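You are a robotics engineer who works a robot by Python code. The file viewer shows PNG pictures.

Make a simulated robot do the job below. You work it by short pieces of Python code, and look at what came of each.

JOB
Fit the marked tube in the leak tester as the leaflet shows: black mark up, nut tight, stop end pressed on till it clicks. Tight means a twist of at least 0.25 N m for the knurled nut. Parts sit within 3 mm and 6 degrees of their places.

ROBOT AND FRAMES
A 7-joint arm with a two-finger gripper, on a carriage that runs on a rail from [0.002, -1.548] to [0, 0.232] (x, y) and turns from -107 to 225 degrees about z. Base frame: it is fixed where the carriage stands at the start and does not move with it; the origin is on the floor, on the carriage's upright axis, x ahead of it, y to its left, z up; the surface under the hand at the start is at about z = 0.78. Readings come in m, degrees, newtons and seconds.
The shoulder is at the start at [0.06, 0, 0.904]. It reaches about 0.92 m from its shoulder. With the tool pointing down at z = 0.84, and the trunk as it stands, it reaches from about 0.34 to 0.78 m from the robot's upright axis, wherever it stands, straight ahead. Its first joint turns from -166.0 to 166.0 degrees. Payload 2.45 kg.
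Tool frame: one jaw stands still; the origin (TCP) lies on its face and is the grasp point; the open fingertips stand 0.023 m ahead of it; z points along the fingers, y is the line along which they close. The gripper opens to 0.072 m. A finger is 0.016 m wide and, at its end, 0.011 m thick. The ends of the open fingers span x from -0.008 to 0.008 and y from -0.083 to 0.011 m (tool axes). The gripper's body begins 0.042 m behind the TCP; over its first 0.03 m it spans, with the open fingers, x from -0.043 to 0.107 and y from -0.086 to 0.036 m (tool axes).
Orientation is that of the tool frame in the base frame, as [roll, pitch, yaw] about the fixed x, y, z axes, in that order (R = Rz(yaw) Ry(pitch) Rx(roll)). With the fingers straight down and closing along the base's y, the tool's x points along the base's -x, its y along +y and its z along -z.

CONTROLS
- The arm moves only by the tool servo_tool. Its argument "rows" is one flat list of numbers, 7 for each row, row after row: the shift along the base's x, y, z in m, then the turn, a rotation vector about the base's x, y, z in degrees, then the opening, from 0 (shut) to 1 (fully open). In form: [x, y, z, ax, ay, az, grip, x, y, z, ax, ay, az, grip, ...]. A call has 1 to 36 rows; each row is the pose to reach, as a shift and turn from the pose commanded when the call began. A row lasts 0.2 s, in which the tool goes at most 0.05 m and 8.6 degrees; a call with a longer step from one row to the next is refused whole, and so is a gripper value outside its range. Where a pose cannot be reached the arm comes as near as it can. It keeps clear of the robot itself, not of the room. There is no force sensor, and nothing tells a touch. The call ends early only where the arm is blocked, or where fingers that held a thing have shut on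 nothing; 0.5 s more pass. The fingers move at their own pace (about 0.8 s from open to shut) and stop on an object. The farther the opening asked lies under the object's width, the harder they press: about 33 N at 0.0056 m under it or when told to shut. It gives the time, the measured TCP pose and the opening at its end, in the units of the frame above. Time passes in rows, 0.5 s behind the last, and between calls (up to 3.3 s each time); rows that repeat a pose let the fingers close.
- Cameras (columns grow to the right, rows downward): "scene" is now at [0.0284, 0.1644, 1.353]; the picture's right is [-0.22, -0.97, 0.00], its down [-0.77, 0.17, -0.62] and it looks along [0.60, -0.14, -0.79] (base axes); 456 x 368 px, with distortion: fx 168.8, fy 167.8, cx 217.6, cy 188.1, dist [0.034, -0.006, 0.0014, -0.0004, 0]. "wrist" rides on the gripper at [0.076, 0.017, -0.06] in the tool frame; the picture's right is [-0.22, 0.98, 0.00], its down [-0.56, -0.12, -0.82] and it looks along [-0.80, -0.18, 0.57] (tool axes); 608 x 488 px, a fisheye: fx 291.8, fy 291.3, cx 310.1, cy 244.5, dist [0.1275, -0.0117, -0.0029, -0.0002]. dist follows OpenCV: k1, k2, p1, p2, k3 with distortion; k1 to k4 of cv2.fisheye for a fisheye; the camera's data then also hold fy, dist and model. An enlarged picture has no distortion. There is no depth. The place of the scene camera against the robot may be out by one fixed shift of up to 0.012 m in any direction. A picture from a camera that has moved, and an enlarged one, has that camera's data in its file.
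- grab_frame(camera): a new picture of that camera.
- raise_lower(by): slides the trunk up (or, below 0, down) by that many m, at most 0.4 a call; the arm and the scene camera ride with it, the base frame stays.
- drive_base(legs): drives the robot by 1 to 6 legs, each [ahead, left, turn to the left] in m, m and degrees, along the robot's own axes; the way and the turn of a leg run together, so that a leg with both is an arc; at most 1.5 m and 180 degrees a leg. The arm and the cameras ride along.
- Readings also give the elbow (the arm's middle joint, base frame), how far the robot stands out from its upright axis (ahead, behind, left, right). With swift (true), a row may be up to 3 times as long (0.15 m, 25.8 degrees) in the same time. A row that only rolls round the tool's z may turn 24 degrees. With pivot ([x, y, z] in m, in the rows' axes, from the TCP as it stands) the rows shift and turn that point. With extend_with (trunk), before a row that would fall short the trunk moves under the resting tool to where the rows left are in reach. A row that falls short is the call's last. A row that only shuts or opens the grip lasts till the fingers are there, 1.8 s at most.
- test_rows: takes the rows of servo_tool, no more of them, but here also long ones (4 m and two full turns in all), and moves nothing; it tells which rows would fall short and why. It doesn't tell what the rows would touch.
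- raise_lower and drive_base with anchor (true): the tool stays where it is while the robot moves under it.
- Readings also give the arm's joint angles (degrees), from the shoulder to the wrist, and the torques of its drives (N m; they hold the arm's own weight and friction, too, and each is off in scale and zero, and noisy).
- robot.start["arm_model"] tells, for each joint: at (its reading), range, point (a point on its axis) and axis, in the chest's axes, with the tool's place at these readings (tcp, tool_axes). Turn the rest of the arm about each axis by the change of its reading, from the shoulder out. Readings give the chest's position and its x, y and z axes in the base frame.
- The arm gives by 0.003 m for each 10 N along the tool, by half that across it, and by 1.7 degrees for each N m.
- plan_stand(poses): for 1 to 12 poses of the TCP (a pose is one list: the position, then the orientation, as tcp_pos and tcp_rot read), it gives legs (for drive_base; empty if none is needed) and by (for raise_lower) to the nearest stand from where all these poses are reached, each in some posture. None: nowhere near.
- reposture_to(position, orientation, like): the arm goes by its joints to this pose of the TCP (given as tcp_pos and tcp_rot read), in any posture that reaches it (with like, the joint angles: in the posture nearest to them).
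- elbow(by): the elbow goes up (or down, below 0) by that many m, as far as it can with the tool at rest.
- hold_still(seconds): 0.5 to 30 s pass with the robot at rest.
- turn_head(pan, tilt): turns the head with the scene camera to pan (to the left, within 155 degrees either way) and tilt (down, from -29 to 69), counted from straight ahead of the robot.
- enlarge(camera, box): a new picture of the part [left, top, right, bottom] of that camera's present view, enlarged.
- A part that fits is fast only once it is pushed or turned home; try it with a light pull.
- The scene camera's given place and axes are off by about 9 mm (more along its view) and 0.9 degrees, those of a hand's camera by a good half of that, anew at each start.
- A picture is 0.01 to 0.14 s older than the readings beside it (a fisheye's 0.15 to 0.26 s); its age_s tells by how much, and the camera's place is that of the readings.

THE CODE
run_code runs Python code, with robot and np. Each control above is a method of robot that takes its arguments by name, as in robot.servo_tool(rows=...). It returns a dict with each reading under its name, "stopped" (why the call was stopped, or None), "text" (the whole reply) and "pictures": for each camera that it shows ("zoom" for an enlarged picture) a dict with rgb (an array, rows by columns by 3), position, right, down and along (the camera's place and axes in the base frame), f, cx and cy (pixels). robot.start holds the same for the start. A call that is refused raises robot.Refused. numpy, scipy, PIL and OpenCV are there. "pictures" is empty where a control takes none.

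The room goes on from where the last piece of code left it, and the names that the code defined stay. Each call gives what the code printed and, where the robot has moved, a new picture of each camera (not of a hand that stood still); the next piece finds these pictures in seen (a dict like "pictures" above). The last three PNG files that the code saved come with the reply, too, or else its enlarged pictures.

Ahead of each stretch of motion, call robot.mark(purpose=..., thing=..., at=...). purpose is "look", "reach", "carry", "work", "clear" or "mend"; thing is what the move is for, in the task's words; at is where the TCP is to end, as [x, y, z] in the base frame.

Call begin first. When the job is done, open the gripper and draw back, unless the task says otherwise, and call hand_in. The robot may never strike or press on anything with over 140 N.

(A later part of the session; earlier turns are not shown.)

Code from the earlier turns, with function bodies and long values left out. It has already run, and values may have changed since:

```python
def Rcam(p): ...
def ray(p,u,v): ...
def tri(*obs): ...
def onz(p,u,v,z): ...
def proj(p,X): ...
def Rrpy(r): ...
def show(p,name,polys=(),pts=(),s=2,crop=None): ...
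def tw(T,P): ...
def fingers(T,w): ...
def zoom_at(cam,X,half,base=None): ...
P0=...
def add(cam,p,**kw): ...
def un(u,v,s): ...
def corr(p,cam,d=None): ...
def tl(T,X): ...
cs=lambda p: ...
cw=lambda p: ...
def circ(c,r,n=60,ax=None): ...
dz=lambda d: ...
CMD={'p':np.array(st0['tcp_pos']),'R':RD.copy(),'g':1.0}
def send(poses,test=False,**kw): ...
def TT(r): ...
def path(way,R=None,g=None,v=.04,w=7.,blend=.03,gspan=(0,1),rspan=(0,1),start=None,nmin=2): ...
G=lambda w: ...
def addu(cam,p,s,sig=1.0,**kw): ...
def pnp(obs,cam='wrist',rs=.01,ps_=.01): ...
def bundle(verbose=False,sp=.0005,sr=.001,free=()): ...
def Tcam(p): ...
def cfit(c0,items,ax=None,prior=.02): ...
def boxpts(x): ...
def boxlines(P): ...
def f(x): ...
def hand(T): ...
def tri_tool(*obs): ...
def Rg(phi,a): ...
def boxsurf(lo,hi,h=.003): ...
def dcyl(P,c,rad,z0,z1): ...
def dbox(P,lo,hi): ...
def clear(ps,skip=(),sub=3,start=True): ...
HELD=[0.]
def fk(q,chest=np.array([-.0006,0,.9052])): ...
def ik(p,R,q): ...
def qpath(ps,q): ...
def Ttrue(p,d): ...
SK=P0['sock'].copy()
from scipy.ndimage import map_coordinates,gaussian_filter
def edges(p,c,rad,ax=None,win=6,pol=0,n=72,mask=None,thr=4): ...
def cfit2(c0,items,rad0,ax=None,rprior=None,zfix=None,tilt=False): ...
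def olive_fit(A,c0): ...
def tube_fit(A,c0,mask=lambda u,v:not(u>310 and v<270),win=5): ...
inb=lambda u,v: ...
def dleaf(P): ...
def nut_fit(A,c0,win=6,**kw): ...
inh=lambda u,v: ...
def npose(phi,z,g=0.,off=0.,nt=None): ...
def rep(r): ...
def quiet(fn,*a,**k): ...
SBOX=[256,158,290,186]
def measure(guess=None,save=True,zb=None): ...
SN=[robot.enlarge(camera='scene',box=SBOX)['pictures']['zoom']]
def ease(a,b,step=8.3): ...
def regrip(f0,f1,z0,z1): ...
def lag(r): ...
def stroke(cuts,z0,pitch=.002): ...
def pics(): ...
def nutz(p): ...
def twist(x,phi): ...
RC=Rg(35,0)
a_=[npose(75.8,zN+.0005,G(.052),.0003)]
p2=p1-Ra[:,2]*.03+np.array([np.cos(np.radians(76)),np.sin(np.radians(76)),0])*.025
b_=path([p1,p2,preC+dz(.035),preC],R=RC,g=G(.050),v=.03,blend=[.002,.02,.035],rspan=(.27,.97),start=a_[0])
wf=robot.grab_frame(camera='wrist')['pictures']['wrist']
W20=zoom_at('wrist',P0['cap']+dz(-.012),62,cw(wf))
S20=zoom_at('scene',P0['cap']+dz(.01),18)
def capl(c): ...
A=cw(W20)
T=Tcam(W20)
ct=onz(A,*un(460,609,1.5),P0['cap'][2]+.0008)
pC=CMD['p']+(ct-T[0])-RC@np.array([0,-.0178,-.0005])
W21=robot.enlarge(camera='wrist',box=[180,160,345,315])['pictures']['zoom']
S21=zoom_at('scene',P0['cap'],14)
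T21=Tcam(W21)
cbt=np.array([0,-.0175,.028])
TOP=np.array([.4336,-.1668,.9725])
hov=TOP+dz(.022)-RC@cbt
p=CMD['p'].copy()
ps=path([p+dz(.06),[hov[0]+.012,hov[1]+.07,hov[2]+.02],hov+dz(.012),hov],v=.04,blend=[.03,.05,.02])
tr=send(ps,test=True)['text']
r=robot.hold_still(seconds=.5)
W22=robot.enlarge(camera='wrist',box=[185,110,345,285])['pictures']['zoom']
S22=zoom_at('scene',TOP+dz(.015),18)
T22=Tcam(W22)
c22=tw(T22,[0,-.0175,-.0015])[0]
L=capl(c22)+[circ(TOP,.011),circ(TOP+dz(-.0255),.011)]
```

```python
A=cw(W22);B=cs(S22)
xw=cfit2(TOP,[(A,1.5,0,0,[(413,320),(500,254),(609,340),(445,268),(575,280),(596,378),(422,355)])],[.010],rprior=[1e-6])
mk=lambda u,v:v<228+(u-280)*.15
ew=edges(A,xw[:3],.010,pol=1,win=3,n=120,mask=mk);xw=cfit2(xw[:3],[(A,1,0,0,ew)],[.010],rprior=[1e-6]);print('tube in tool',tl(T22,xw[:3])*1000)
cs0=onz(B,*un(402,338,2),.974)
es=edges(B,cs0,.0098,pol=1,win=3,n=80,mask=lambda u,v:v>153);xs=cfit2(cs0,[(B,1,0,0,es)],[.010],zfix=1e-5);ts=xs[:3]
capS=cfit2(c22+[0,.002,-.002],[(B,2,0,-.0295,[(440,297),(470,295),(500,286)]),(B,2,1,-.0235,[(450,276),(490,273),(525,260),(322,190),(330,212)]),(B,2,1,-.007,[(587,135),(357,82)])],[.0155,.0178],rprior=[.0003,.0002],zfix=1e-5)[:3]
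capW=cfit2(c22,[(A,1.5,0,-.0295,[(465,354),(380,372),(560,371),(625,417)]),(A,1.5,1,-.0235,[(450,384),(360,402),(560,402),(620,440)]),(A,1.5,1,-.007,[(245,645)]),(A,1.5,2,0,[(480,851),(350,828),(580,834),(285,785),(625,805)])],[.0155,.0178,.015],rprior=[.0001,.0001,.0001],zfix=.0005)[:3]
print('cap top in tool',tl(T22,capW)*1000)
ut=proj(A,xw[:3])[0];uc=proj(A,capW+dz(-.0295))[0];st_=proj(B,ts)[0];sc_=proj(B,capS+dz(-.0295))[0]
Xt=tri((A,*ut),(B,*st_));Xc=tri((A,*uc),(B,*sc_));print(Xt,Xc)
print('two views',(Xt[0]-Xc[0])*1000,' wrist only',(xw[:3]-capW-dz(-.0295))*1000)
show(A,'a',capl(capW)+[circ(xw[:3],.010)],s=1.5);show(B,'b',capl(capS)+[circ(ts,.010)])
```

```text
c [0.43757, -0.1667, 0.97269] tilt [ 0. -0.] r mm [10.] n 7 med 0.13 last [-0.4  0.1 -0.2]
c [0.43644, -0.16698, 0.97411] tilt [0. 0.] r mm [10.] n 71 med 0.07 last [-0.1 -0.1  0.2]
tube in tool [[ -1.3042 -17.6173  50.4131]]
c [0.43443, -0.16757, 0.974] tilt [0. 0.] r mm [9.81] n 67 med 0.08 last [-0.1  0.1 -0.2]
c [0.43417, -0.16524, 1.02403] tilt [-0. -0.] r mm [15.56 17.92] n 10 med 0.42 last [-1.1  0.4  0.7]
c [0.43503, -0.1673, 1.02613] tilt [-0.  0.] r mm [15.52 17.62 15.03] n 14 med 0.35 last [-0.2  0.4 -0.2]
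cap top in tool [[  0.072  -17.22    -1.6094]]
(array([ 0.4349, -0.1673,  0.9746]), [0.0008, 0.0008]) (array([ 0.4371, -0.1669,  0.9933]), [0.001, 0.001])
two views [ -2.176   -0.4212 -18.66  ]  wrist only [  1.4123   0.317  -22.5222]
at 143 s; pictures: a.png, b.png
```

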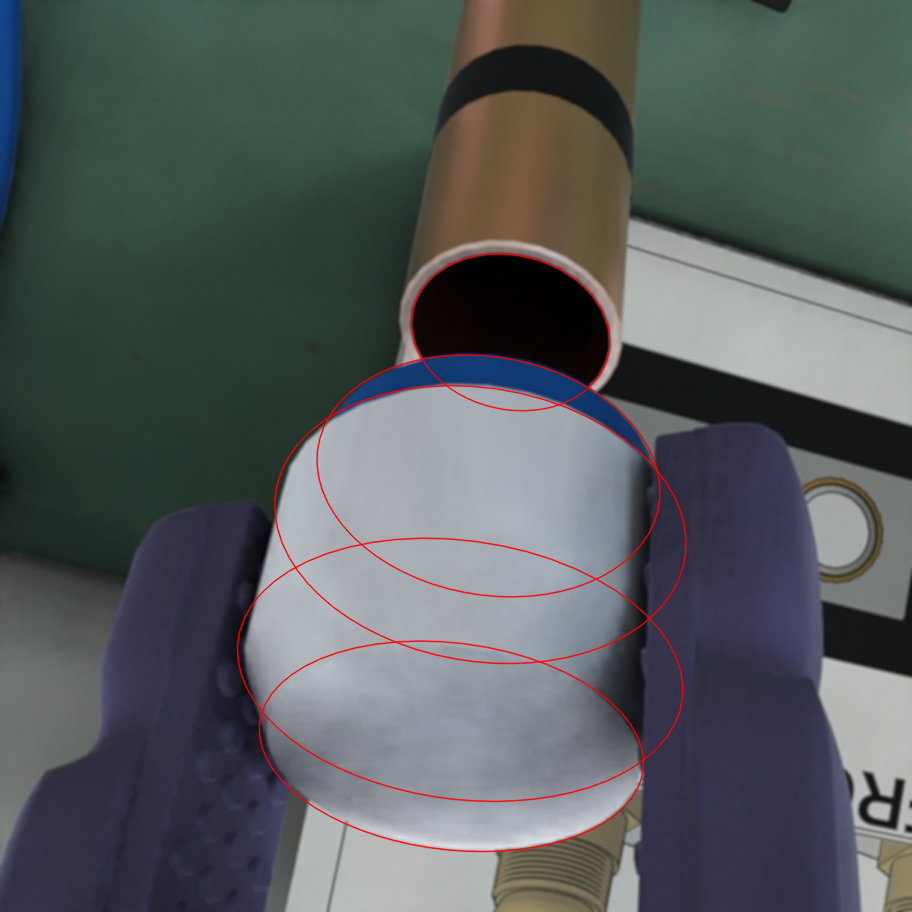

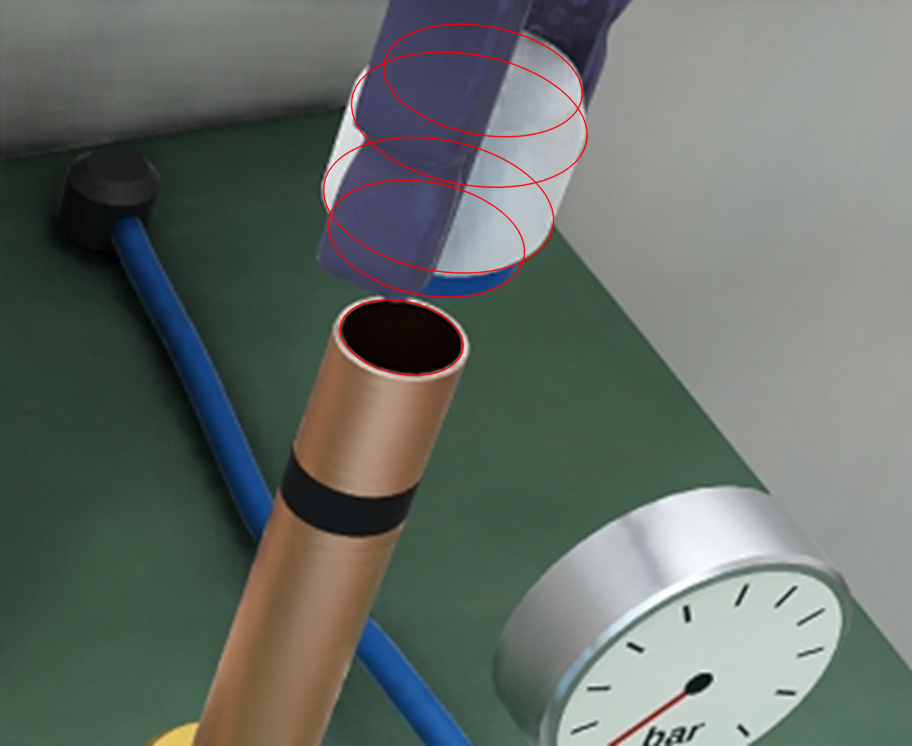

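```python
capt=tl(T22,capW)[0]
p=CMD['p'].copy();d=np.array([-.0011,-.0003,0])
r=send([(p+d*k+dz(-h),RC,0.) for k,h in((.6,.004),(1,.010),(1,.014),(1,.0155))])
r=robot.hold_still(seconds=.5);print(r['tcp_pos'],r['tcp_rot'],CMD['p'])
W23=robot.enlarge(camera='wrist',box=[185,110,345,285])['pictures']['zoom'];S23=zoom_at('scene',TOP+dz(.003),14)
T23=Tcam(W23);c23=tw(T23,capt)[0];A=cw(W23);B=cs(S23)
def tubel(c): return [circ(c,.0108),circ(c+dz(-.0255),.011),circ(c+dz(-.034),.011)]
show(A,'a',capl(c23)+tubel(c23+dz(-.034)),s=1.5);show(B,'b',capl(capS+d+dz(-.0155))+tubel(ts));show(B,'c')
```

```text
t 143.7 stopped None tcp [0.4235, -0.1531, 1.008] err mm [ 1.  -0.3  1. ] rot err [ 0.08  0.06 -0.1 ] w 0.0349
   q [33.0, 7.1, 11.3, 109.8, -22.3, 74.5, -76.9] tau [-0.31, -13.84, 0.02, -7.2, -0.04, -0.27, 0.04] chest [0.0004, -0.0004, 0.9037]
[0.4233, -0.153, 1.0083] [-180.0, 0.0, -145.1] [ 0.4225 -0.1528  1.007 ]
at 144 s; pictures: scene, wrist, a.png, b.png, c.png
```

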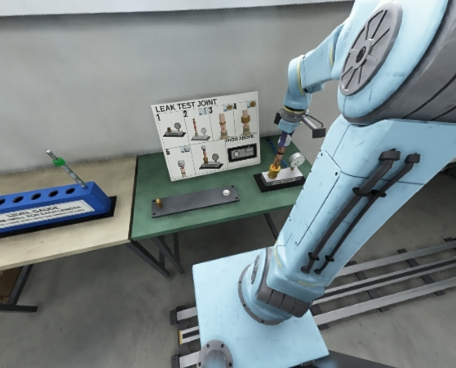

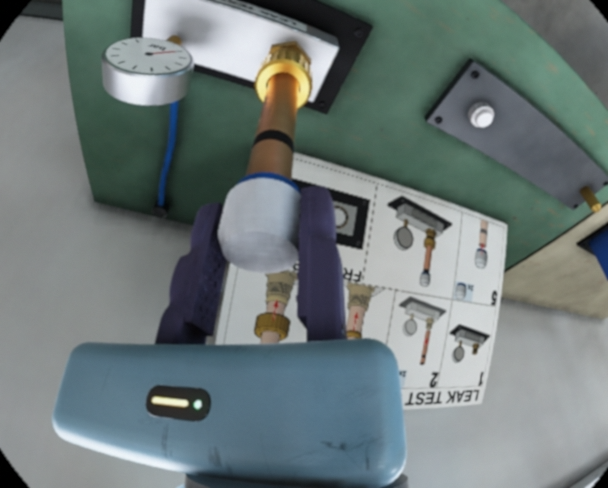

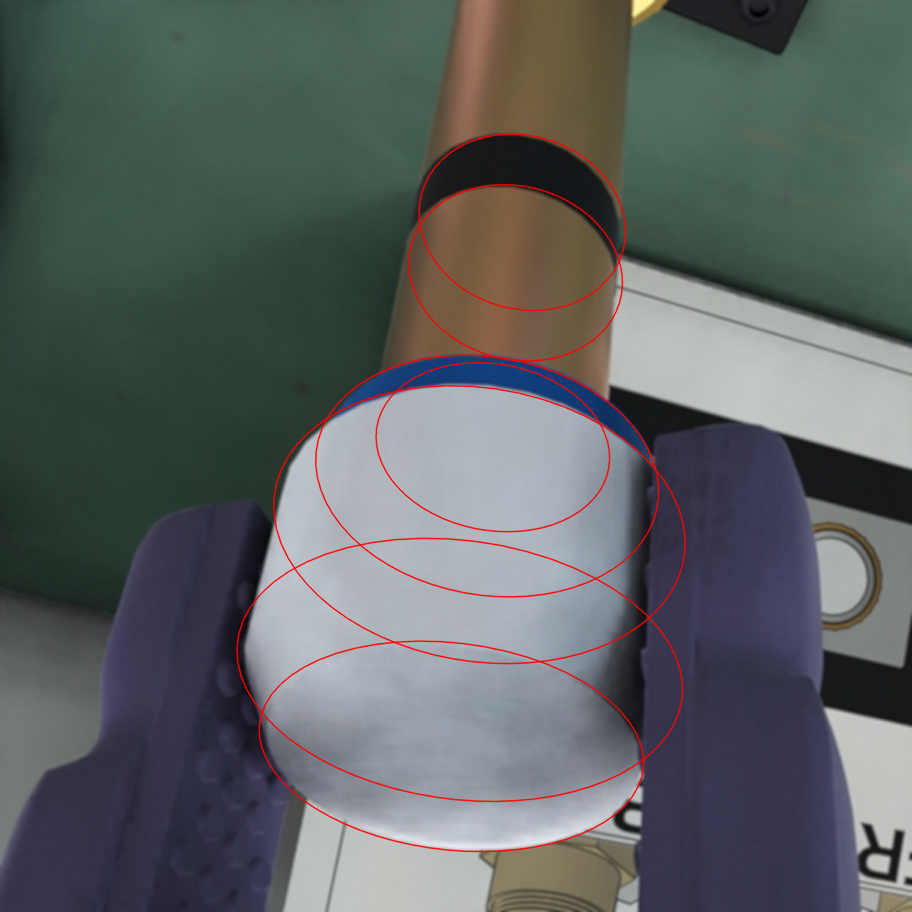

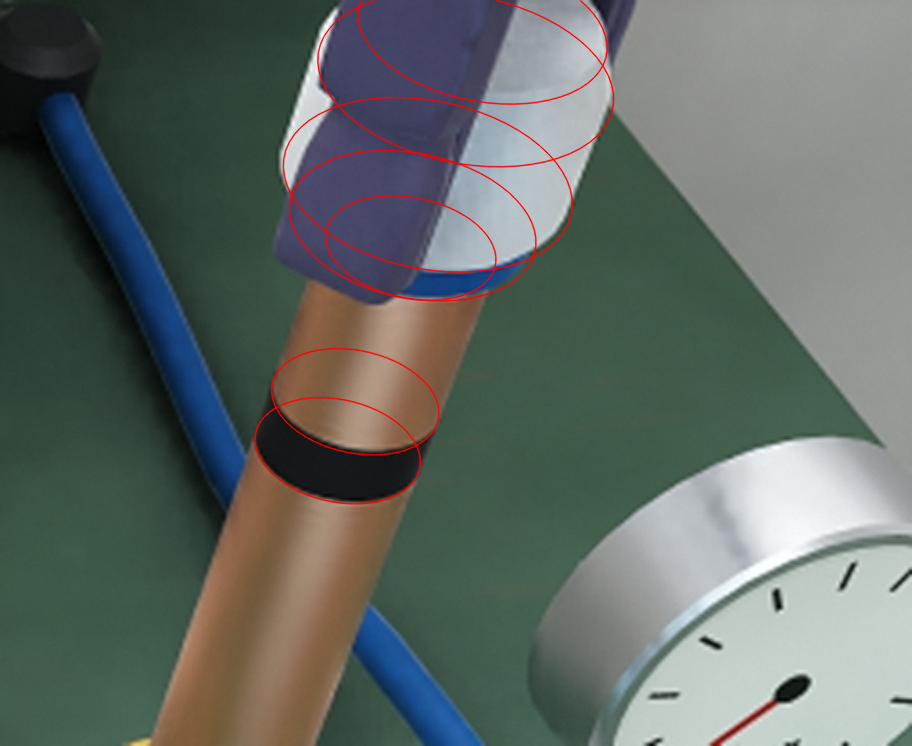

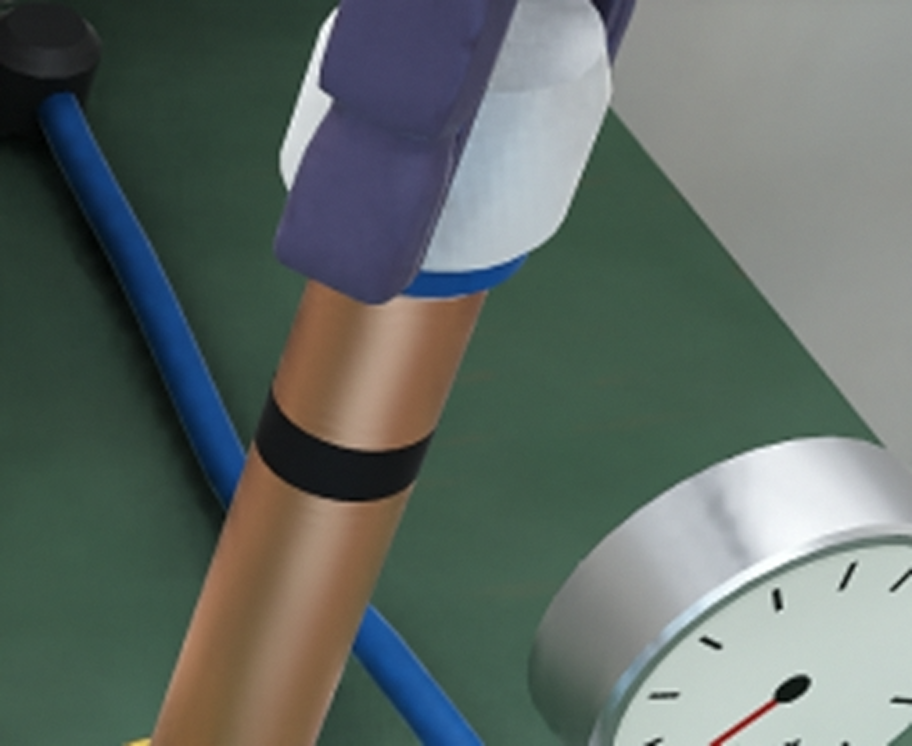

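```python
p=CMD['p'].copy();d=np.array([-.0009,-.0004,0])
r=send([(p+d+dz(-h),RC,0.) for h in(.002,.004,.006,.009,.012)])
def capviews():
    w=robot.enlarge(camera='wrist',box=[185,110,345,285])['pictures']['zoom'];s=robot.enlarge(camera='scene',box=[262,122,308,160])['pictures']['zoom']
    c=tw(Tcam(w),capt)[0];show(cw(w),'a',capl(c),s=1.5);show(cs(s),'b',tubel(ts));return w,s
W24,S24=capviews()
```

```text
t 145.5 stopped None tcp [0.4227, -0.1537, 0.9967] err mm [ 1.1 -0.5  1.7] rot err [-0.  -0.  -0.1] w 0.0349
   q [33.0, 7.6, 11.1, 111.5, -21.6, 71.8, -76.0] tau [-0.53, -13.14, 0.06, -7.08, -0.08, -0.21, 0.06] chest [0.0003, -0.0004, 0.9037]
at 145 s; pictures: scene, wrist, a.png, b.png
```

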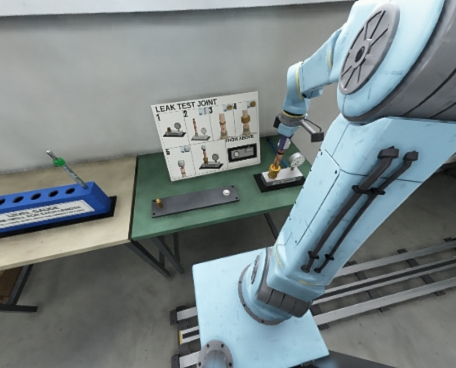

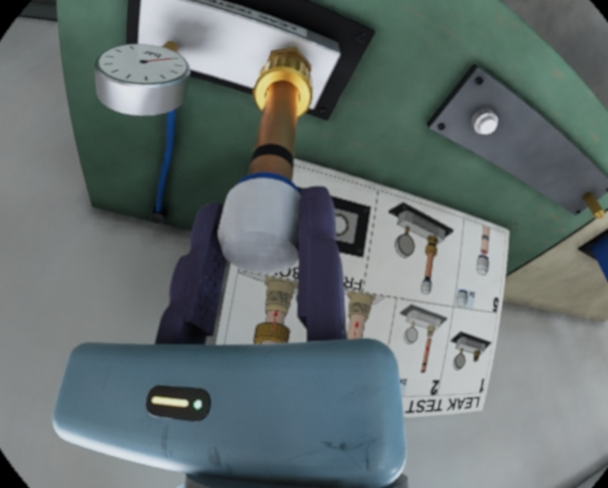

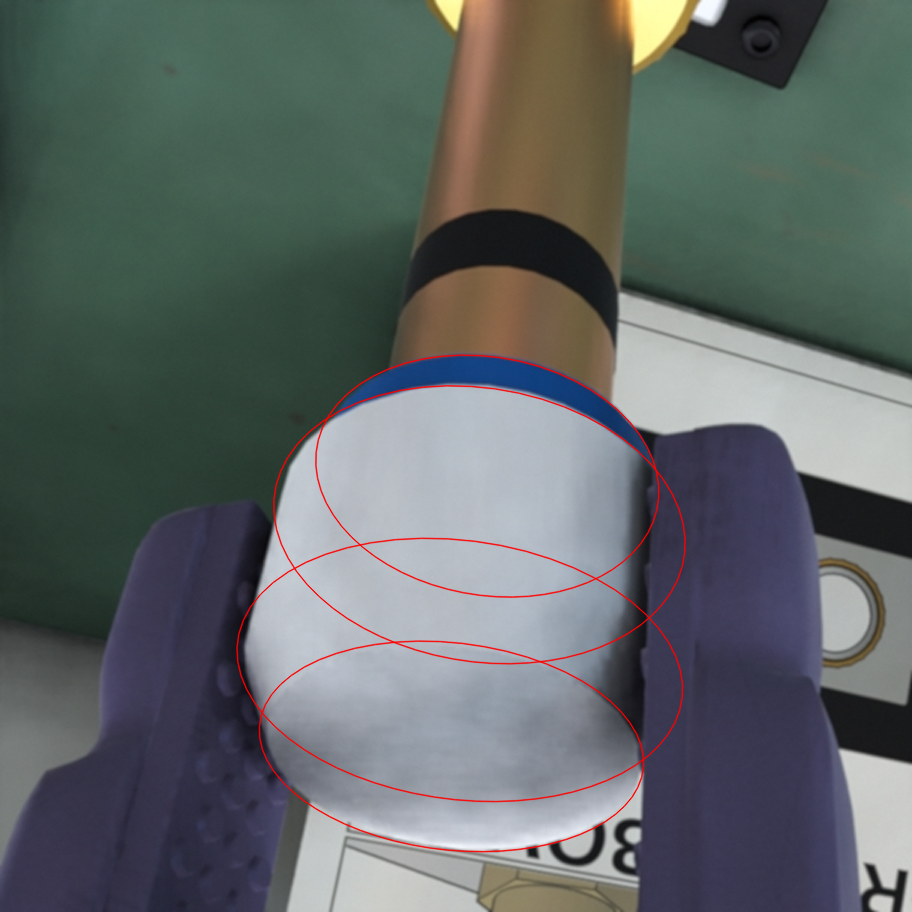

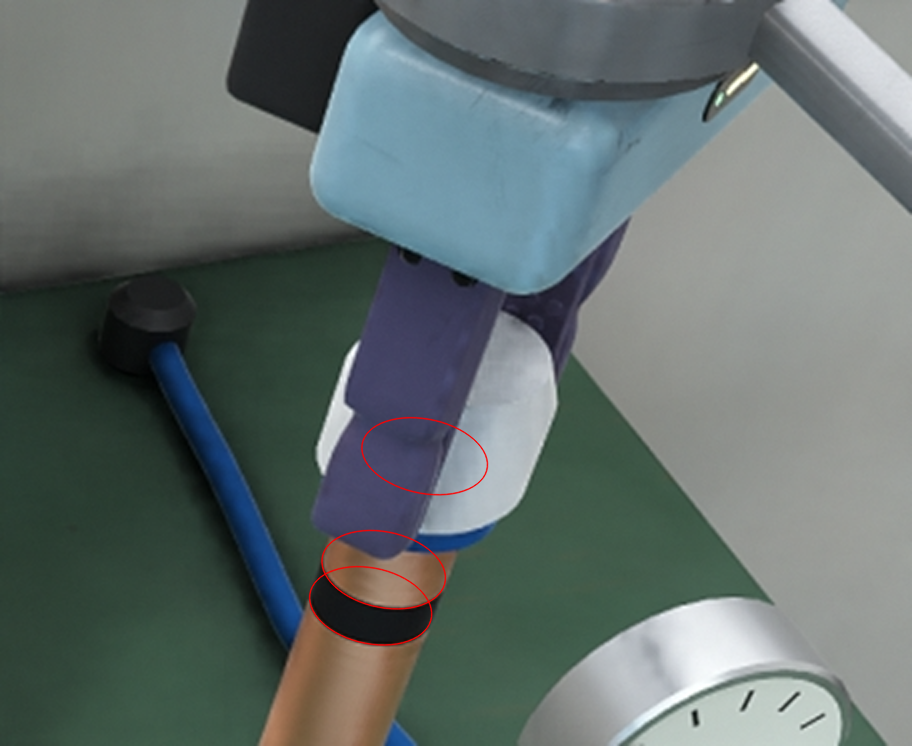

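```python
p=CMD['p'].copy();zfree=r['tcp_pos'][2]-p[2]
robot.mark(purpose='work',thing='stop end',at=[float(p[0]),float(p[1]),float(p[2]-.018)])
r=send([(p+dz(-h),RC,0.) for h in(.003,.007,.011,.015,.018,.021,.024)])
W25,S25=capviews()
```

```text
t 147.1 stopped None tcp [0.4221, -0.1534, 0.9824] err mm [ 0.5 -0.2 11.4] rot err [-0.65 -0.82 -0.2 ] w 0.0349
   q [32.7, 8.1, 11.1, 113.6, -20.7, 67.5, -73.9] tau [-1.1, -2.7, 0.24, 0.85, 0.14, 0.13, 0.09] chest [-0.002, 0.0006, 0.9044]
at 147 s; pictures: scene, wrist, a.png, b.png
```

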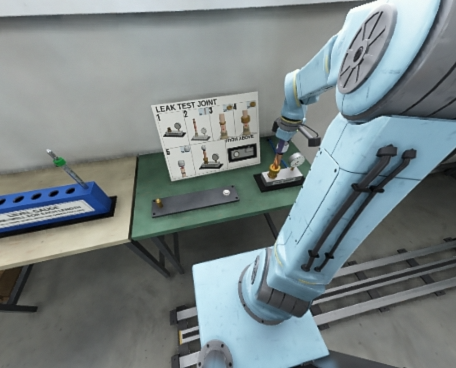

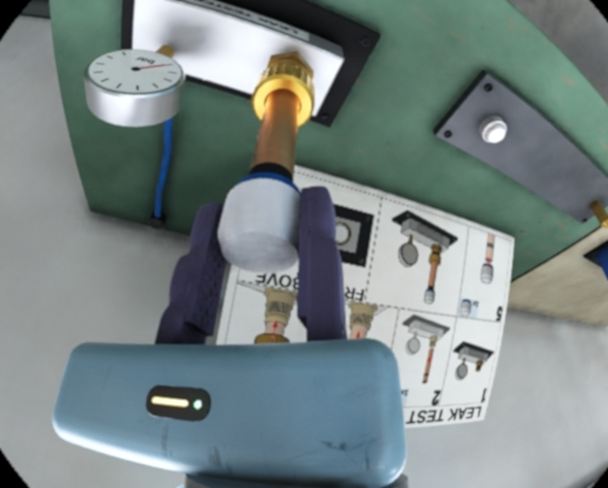

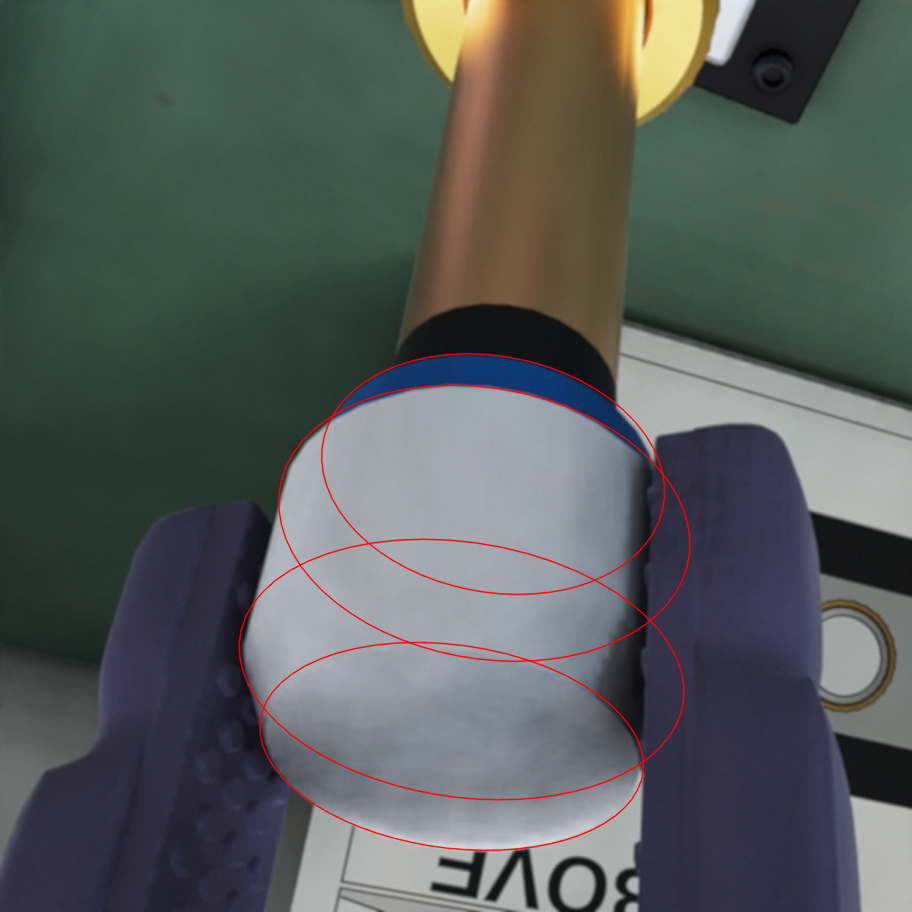

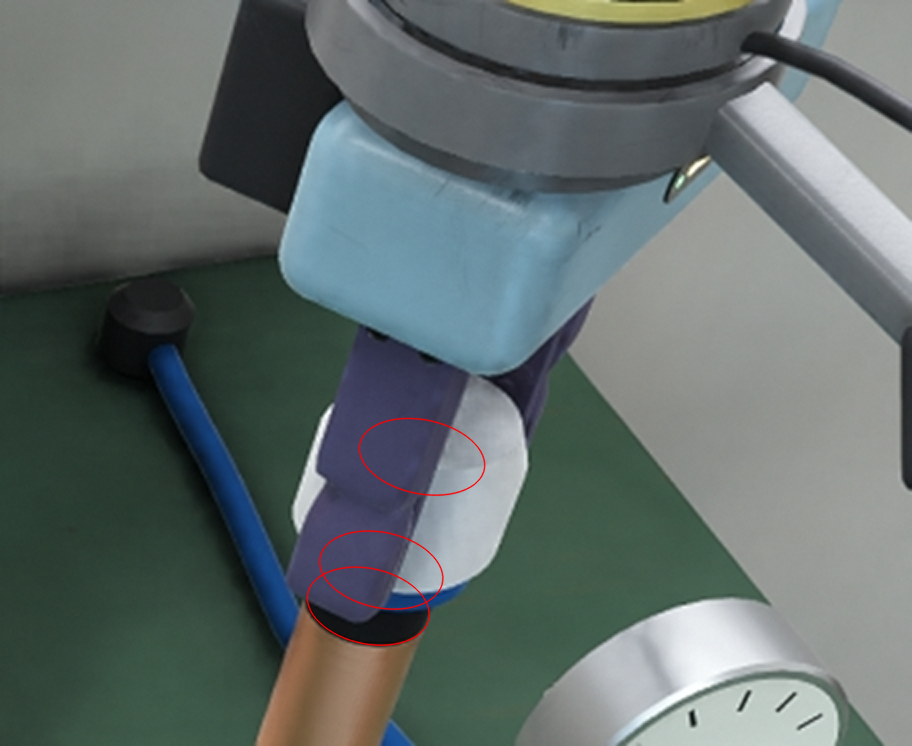

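```python
lf=robot.enlarge(camera='wrist',box=[417,272,445,308])['pictures']['zoom'];ls=robot.enlarge(camera='scene',box=[196,143,212,156])['pictures']['zoom']
show(lf,'a',s=1.5);show(ls,'b',s=2)
A=cw(W25);T=Tcam(W25);axu=-T[1][:,2];c=tw(T,capt)[0]
for gap in(.010,.011,.012,.013,.014): print(gap,((proj(A,circ(c-axu*(.0295+gap),.011,200,axu))+.5)*1.5-.5)[:,1].min())
A=cw(W22);o_=np.array(A['position']);tt=o_+(xw[:3]-o_)*.975
for h in(.025,.026,.027,.033,.034,.035): print(h,((proj(A,circ(tt+dz(-h),.011,200))+.5)*1.5-.5)[:,1].min())
```

```text
0.01 318.80924502962523
0.011 311.4818748243922
0.012 304.22159931721353
0.013 297.02750115672507
0.014 289.89867963899144
0.025 90.12723220344816
0.026 84.68617899111985
0.027 79.2883451460109
0.033 47.780782769692394
0.034 42.67156474393792
0.035 37.6016805081064
at 147 s; pictures: a.png, b.png
```

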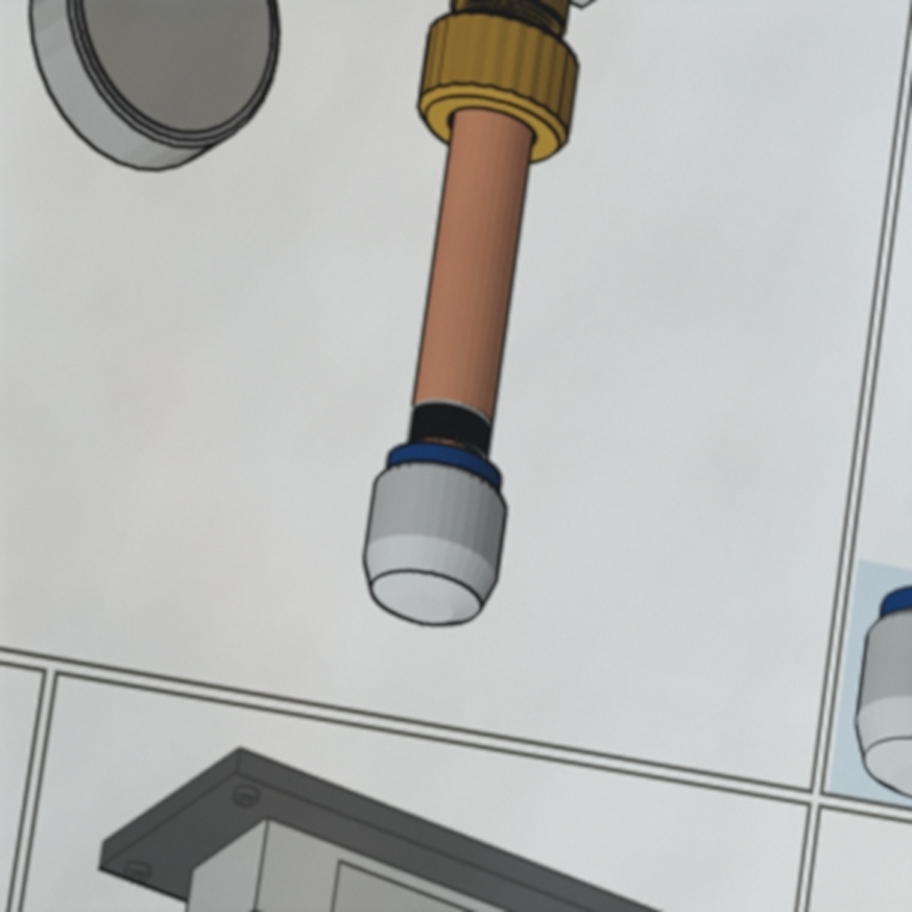

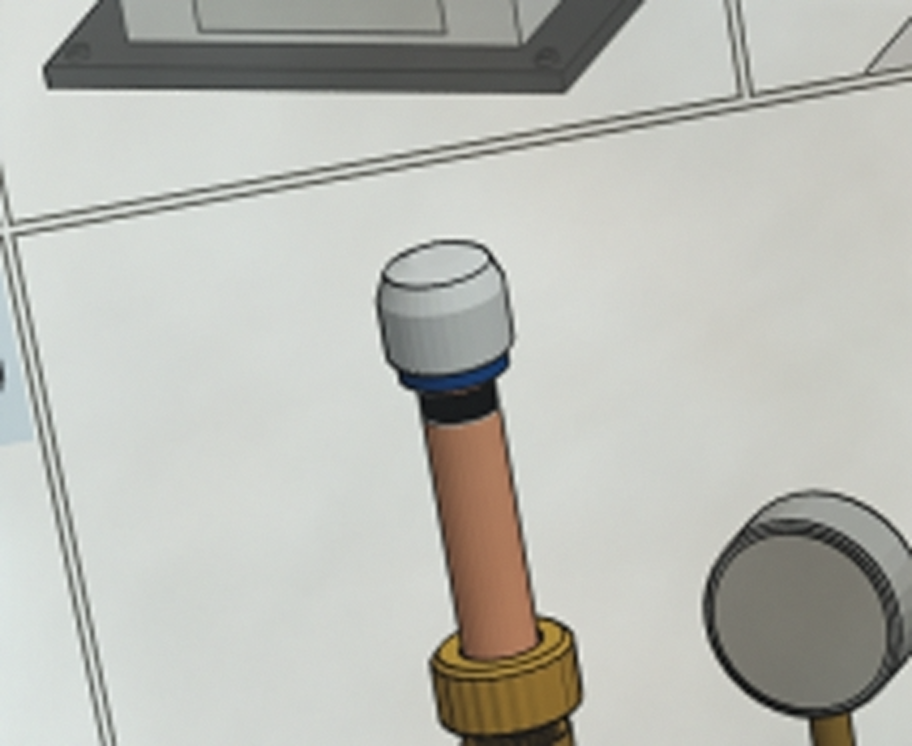

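```python
def bandrow(w):
    g=gaussian_filter(w['rgb'].astype(float)[:,315:345,0].mean(1),1);d=np.gradient(g)[120:235];i=int(np.argmin(d));y=i+.5*(d[i-1]-d[i+1])/(d[i-1]-2*d[i]+d[i+1])
    g2=gaussian_filter(w['rgb'].astype(float)[:,290:315,0].mean(1),1);return round(120+float(y),2),240+int(np.argmax(np.gradient(g2)[240:290]))
print(bandrow(W25))
p=CMD['p'].copy();zh=r['tcp_pos'][2]
r=send([(p+dz(-.003),RC,0.)])
w=robot.enlarge(camera='wrist',box=[185,110,345,285])['pictures']['zoom'];print(bandrow(w))
zh=min(zh,r['tcp_pos'][2]);zneu=zh-.0012
robot.mark(purpose='work',thing='stop end',at=[float(p[0]),float(p[1]),float(zh)])
r=send([(np.r_[p[:2],z],RC,0.) for z in(zneu-.006,zneu-.001,zneu+.002,zneu+.003)])
r=robot.hold_still(seconds=.5);print(r['tcp_pos'],r['joint torques'])
W26,S26=capviews();print(bandrow(W26))
```

```text
(202.63, 257)
t 147.7 stopped None tcp [0.4226, -0.1527, 0.9793] err mm [ 1.   0.5 11.3] rot err [-0.51 -0.84 -0.2 ] w 0.0352
   q [32.7, 8.4, 11.0, 113.8, -20.5, 67.0, -73.8] tau [-0.62, -2.82, 0.07, 0.85, 0.18, -0.03, 0.04] chest [-0.002, 0.0005, 0.9042]
(207.39, 263)
t 148.7 stopped None tcp [0.4234, -0.1526, 0.981] err mm [ 1.8  0.6 -0.1] rot err [-0.11 -0.2  -0.  ] w 0.0348
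   q [32.7, 8.5, 11.0, 113.2, -20.7, 68.3, -74.6] tau [-0.35, -13.76, 0.13, -7.22, -0.12, 0.16, -0.02] chest [0.001, -0.0012, 0.9033]
[0.4234, -0.1527, 0.9812] [-0.37, -14.11, 0.22, -7.02, -0.08, 0.04, 0.01]
(217.88, 275)
at 149 s; pictures: scene, wrist, a.png, b.png
```

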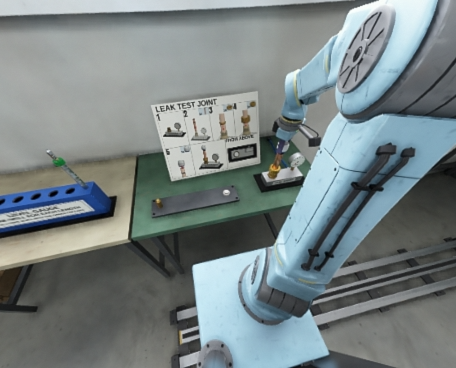

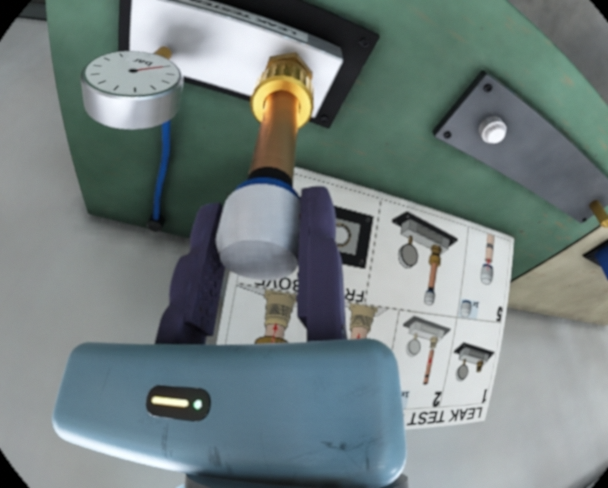

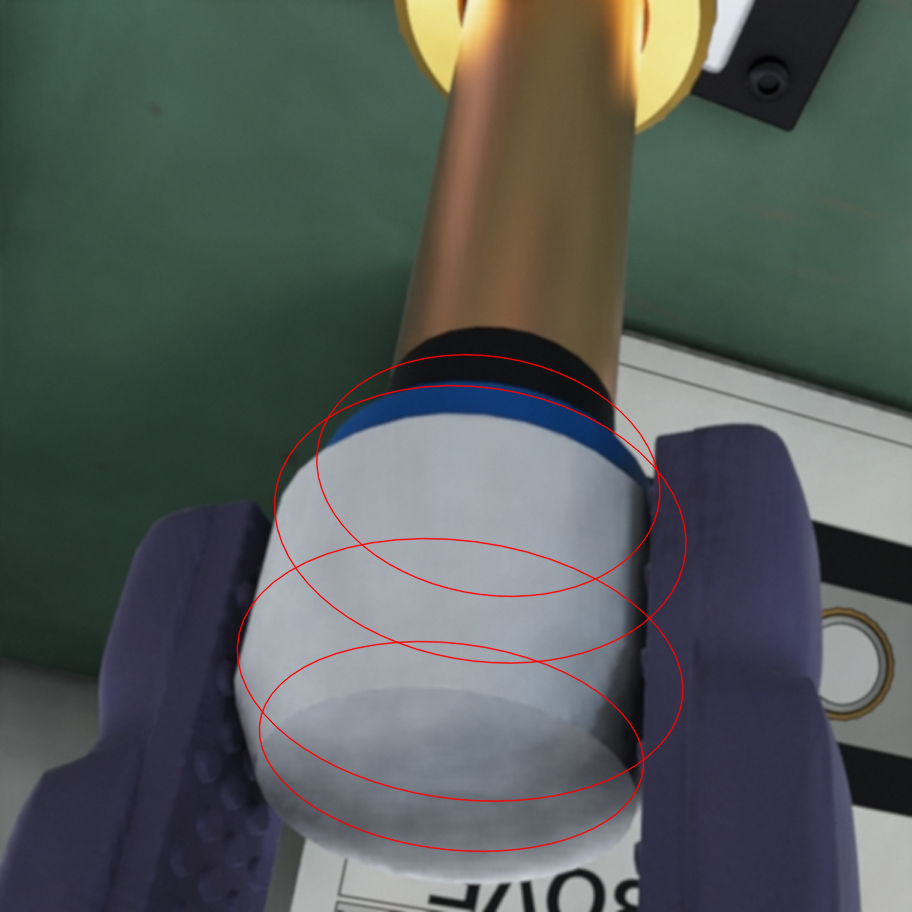

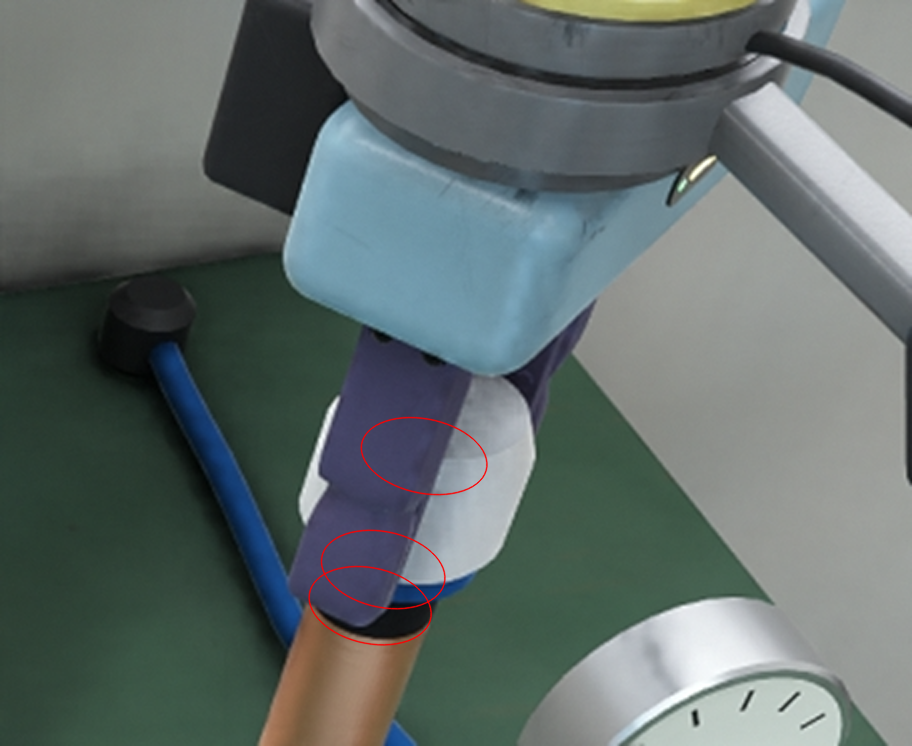

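```python
def zprof(p,c,rad,zs,angs,ch=0):
    P=cs(p);im=gaussian_filter(p['rgb'].astype(float),(.6,.6,0))[...,ch];a=np.radians(np.linspace(*angs,30))
    return np.array([map_coordinates(im,proj(P,np.c_[c[0]+rad*np.cos(a),c[1]+rad*np.sin(a),0*a+z]).T[::-1],order=3,prefilter=False).mean() for z in zs])
def bandz(p):
    zs=np.arange(.936,.9455,.00005);return round(zs[np.argmin(np.gradient(zprof(p,ts,.011,zs,(160,200))))]*1000,2)
def bodyz(p,lo=.952,hi=.98):
    zs=np.arange(lo,hi,.00005);return round(zs[np.argmax(np.gradient(zprof(p,ts,.0176,zs,(165,200))))]*1000,2)
for k,p_ in(('before',S24),('pressed',S25),('pulled',S26)): print(k,'mark',bandz(p_),'white body edge',bodyz(p_))
A=cw(W26);T=Tcam(W26);c=tw(T,capt)[0]+dz(.0035)
cw26=cfit2(c,[(A,1.5,0,-.0295,[(460,381),(380,396),(560,402)]),(A,1.5,1,-.0235,[(450,413),(360,429),(560,433),(620,468)]),(A,1.5,1,-.007,[(235,680)]),(A,1.5,2,0,[(480,882),(350,858),(580,866),(420,687)])],[.0155,.0176,.015],rprior=[.0001]*3,zfix=.0005)[:3]
print(tl(T,cw26)*1000)
for gap in(.011,.0115,.012,.0125): print(gap,((proj(A,circ(cw26+dz(-.0295-gap),.011,200))+.5)*1.5-.5)[:,1].min())
sn=robot.enlarge(camera='scene',box=SBOX)['pictures']['zoom'];SN.append(sn);show(cs(sn),'a',[circ(np.r_[SK[:2],.8688],.0183)])
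wn=robot.enlarge(camera='wrist',box=[240,45,325,140])['pictures']['zoom'];show(wn,'b',s=1.5)
```

```text
before mark 939.8 white body edge 970.9
pressed mark 939.75 white body edge 957.95
pulled mark 941.25 white body edge 959.75
c [0.43299, -0.16764, 0.98512] tilt [0. 0.] r mm [15.51 17.6  14.83] n 12 med 0.55 last [-1.1  0.4 -4.8]
[[  0.004  -17.1874  -4.8381]]
0.011 335.4098011168591
0.0115 331.65069036965116
0.012 327.90900233926135
0.0125 324.1846161795918
at 149 s; pictures: a.png, b.png
```

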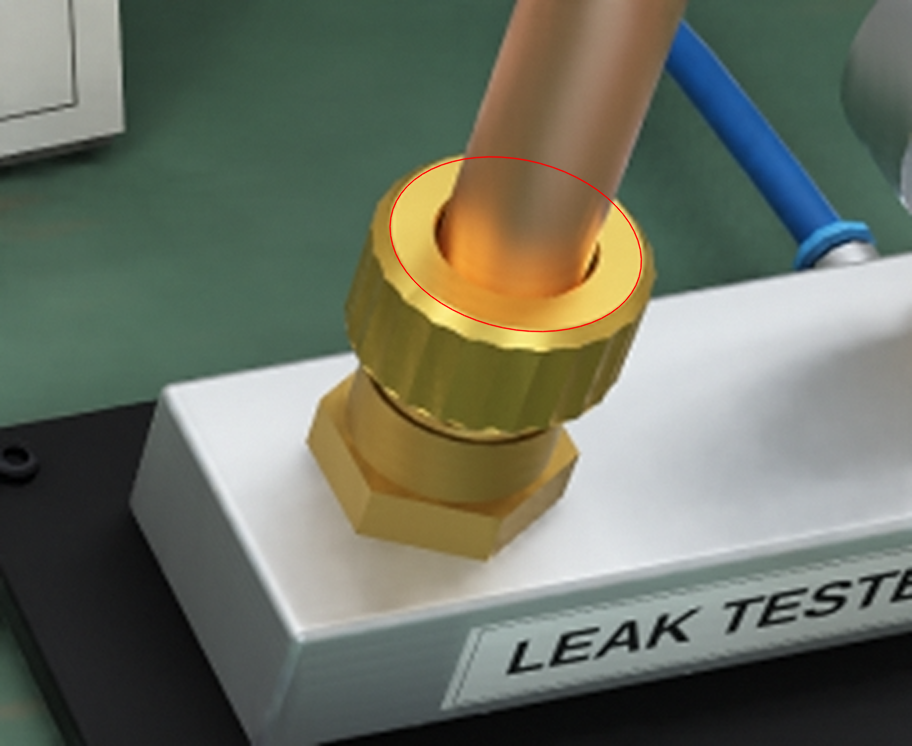

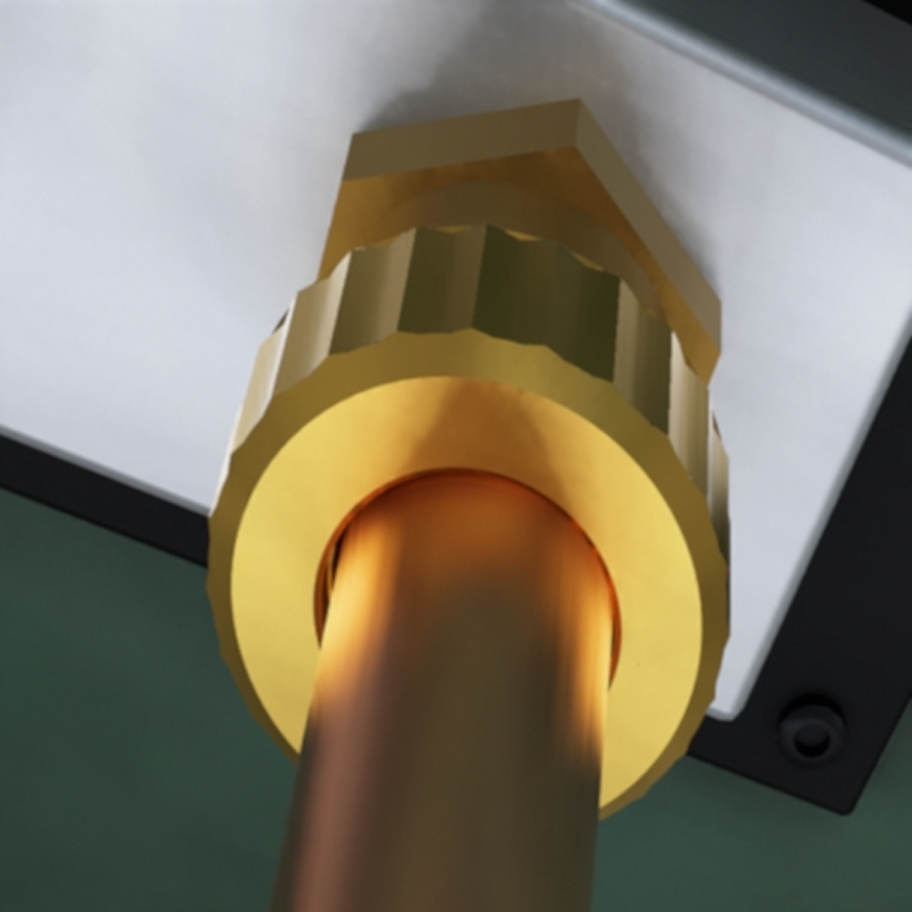

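```python
p=CMD['p'].copy();ps=[(p+dz(-.003),RC,0.),(p+dz(-.0045),RC,0.),(p+dz(-.0035),RC,G(.043))]
robot.mark(purpose='mend',thing='marked tube',at=[float(a) for a in p+dz(-.002)])
r=send(ps);HELD[0]=0
p=CMD['p'].copy();ctr=np.r_[(p-RC[:,1]*.0172)[:2],1.0105];up=np.r_[(p+RC[:,1]*.002)[:2],1.011]
robot.mark(purpose='reach',thing='stop end',at=[float(ctr[0]),float(ctr[1]),1.007])
ps=[(p+RC[:,1]*.003+dz(.002),RC,G(.043)),(p+RC[:,1]*.003+dz(.012),RC,G(.043)),(p+RC[:,1]*.003+dz(.025),RC,G(.043)),(up,RC,G(.043)),
    (.65*up+.35*ctr+dz(.002),RC,G(.036)),(.2*up+.8*ctr+dz(.002),RC,G(.018)),(ctr,RC,0.)]
r=send(ps)
W27,S27=capviews();print('mark',bandz(S27),'white body edge',bodyz(S27))
```

```text
t 150.2 stopped None tcp [0.4222, -0.1523, 0.9788] err mm [0.6 0.9 1.2] rot err [-0.25  0.19 -0.1 ] w 0.0427
   q [32.5, 8.8, 10.9, 113.4, -21.0, 68.3, -74.1] tau [-0.03, -13.22, 0.08, -7.31, -0.09, -0.12, -0.02] chest [0.0009, -0.0012, 0.9035]
t 152.1 stopped None tcp [0.432, -0.1675, 1.0108] err mm [ 0.6 -0.2  0.3] rot err [-0.25  0.19 -0.1 ] w 0.0001
   q [33.1, 8.9, 10.3, 107.0, -23.3, 75.8, -78.2] tau [-0.13, -14.73, -0.08, -7.67, -0.2, -0.09, -0.04] chest [0.0009, -0.0012, 0.9035]
mark 939.35 white body edge 957.55
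at 152 s; pictures: scene, wrist, a.png, b.png
```

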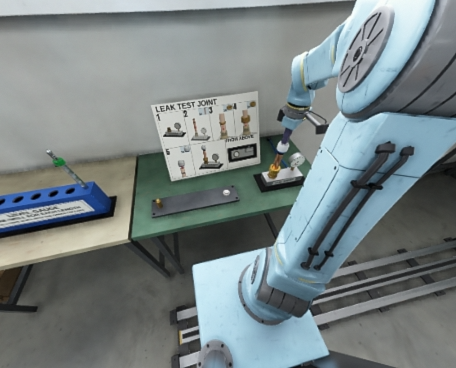

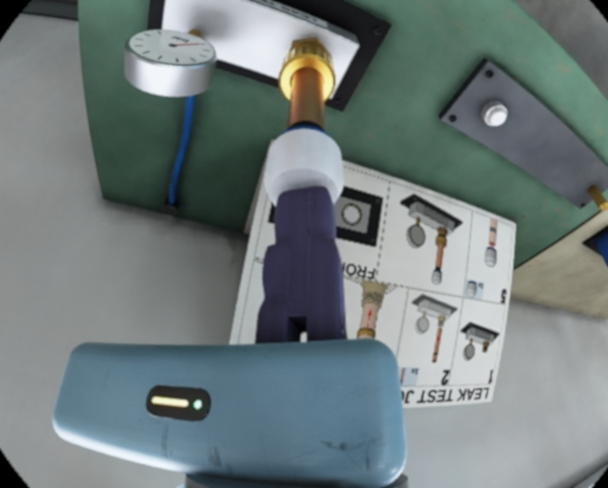

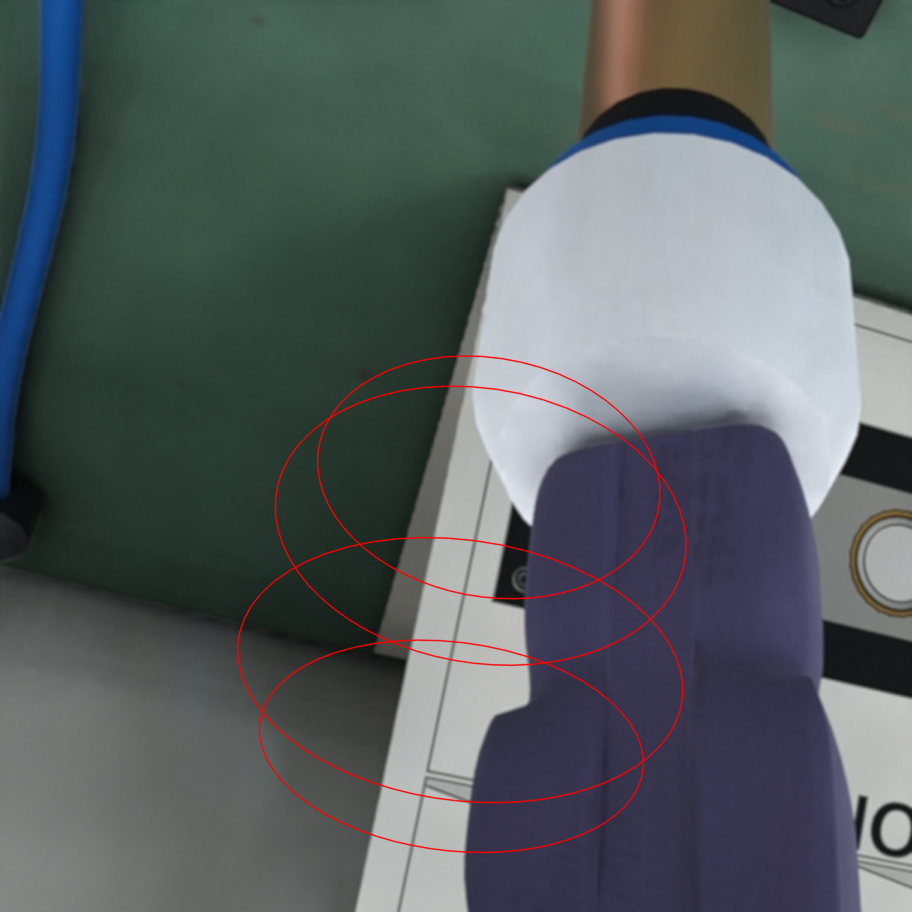

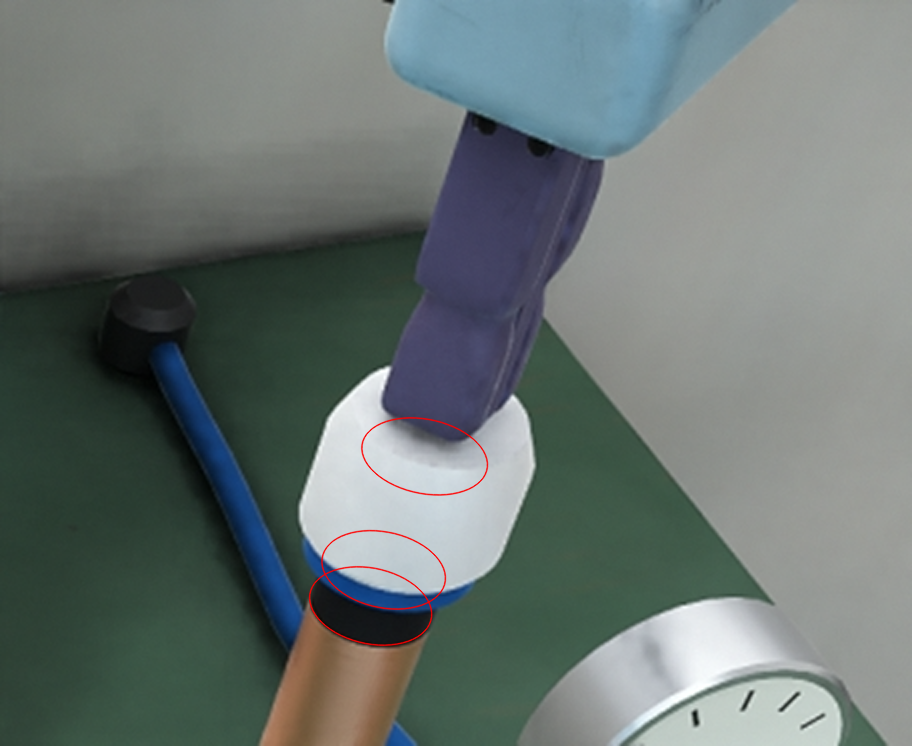

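```python
p=CMD['p'].copy()+[.0004,.0002,0]
robot.mark(purpose='work',thing='stop end',at=[float(p[0]),float(p[1]),1.007])
r=send([(np.r_[p[:2],z],RC,0.) for z in(1.008,1.005,1.001,.997,.993,.990)])
W28,S28=capviews();print('mark',bandz(S28),'white body edge',bodyz(S28))
```

```text
t 153.5 stopped None tcp [0.4307, -0.1675, 1.01] err mm [-1.1 -0.4 20. ] rot err [-0.6  -0.54 -0.2 ] w 0.0001
   q [33.1, 8.9, 10.2, 107.4, -22.8, 74.6, -77.8] tau [-0.62, 6.72, -0.28, 7.65, -0.05, -0.33, 0.06] chest [-0.0011, 0.0006, 0.9046]
mark 939.35 white body edge 957.5
at 154 s; pictures: scene, wrist, a.png, b.png
```

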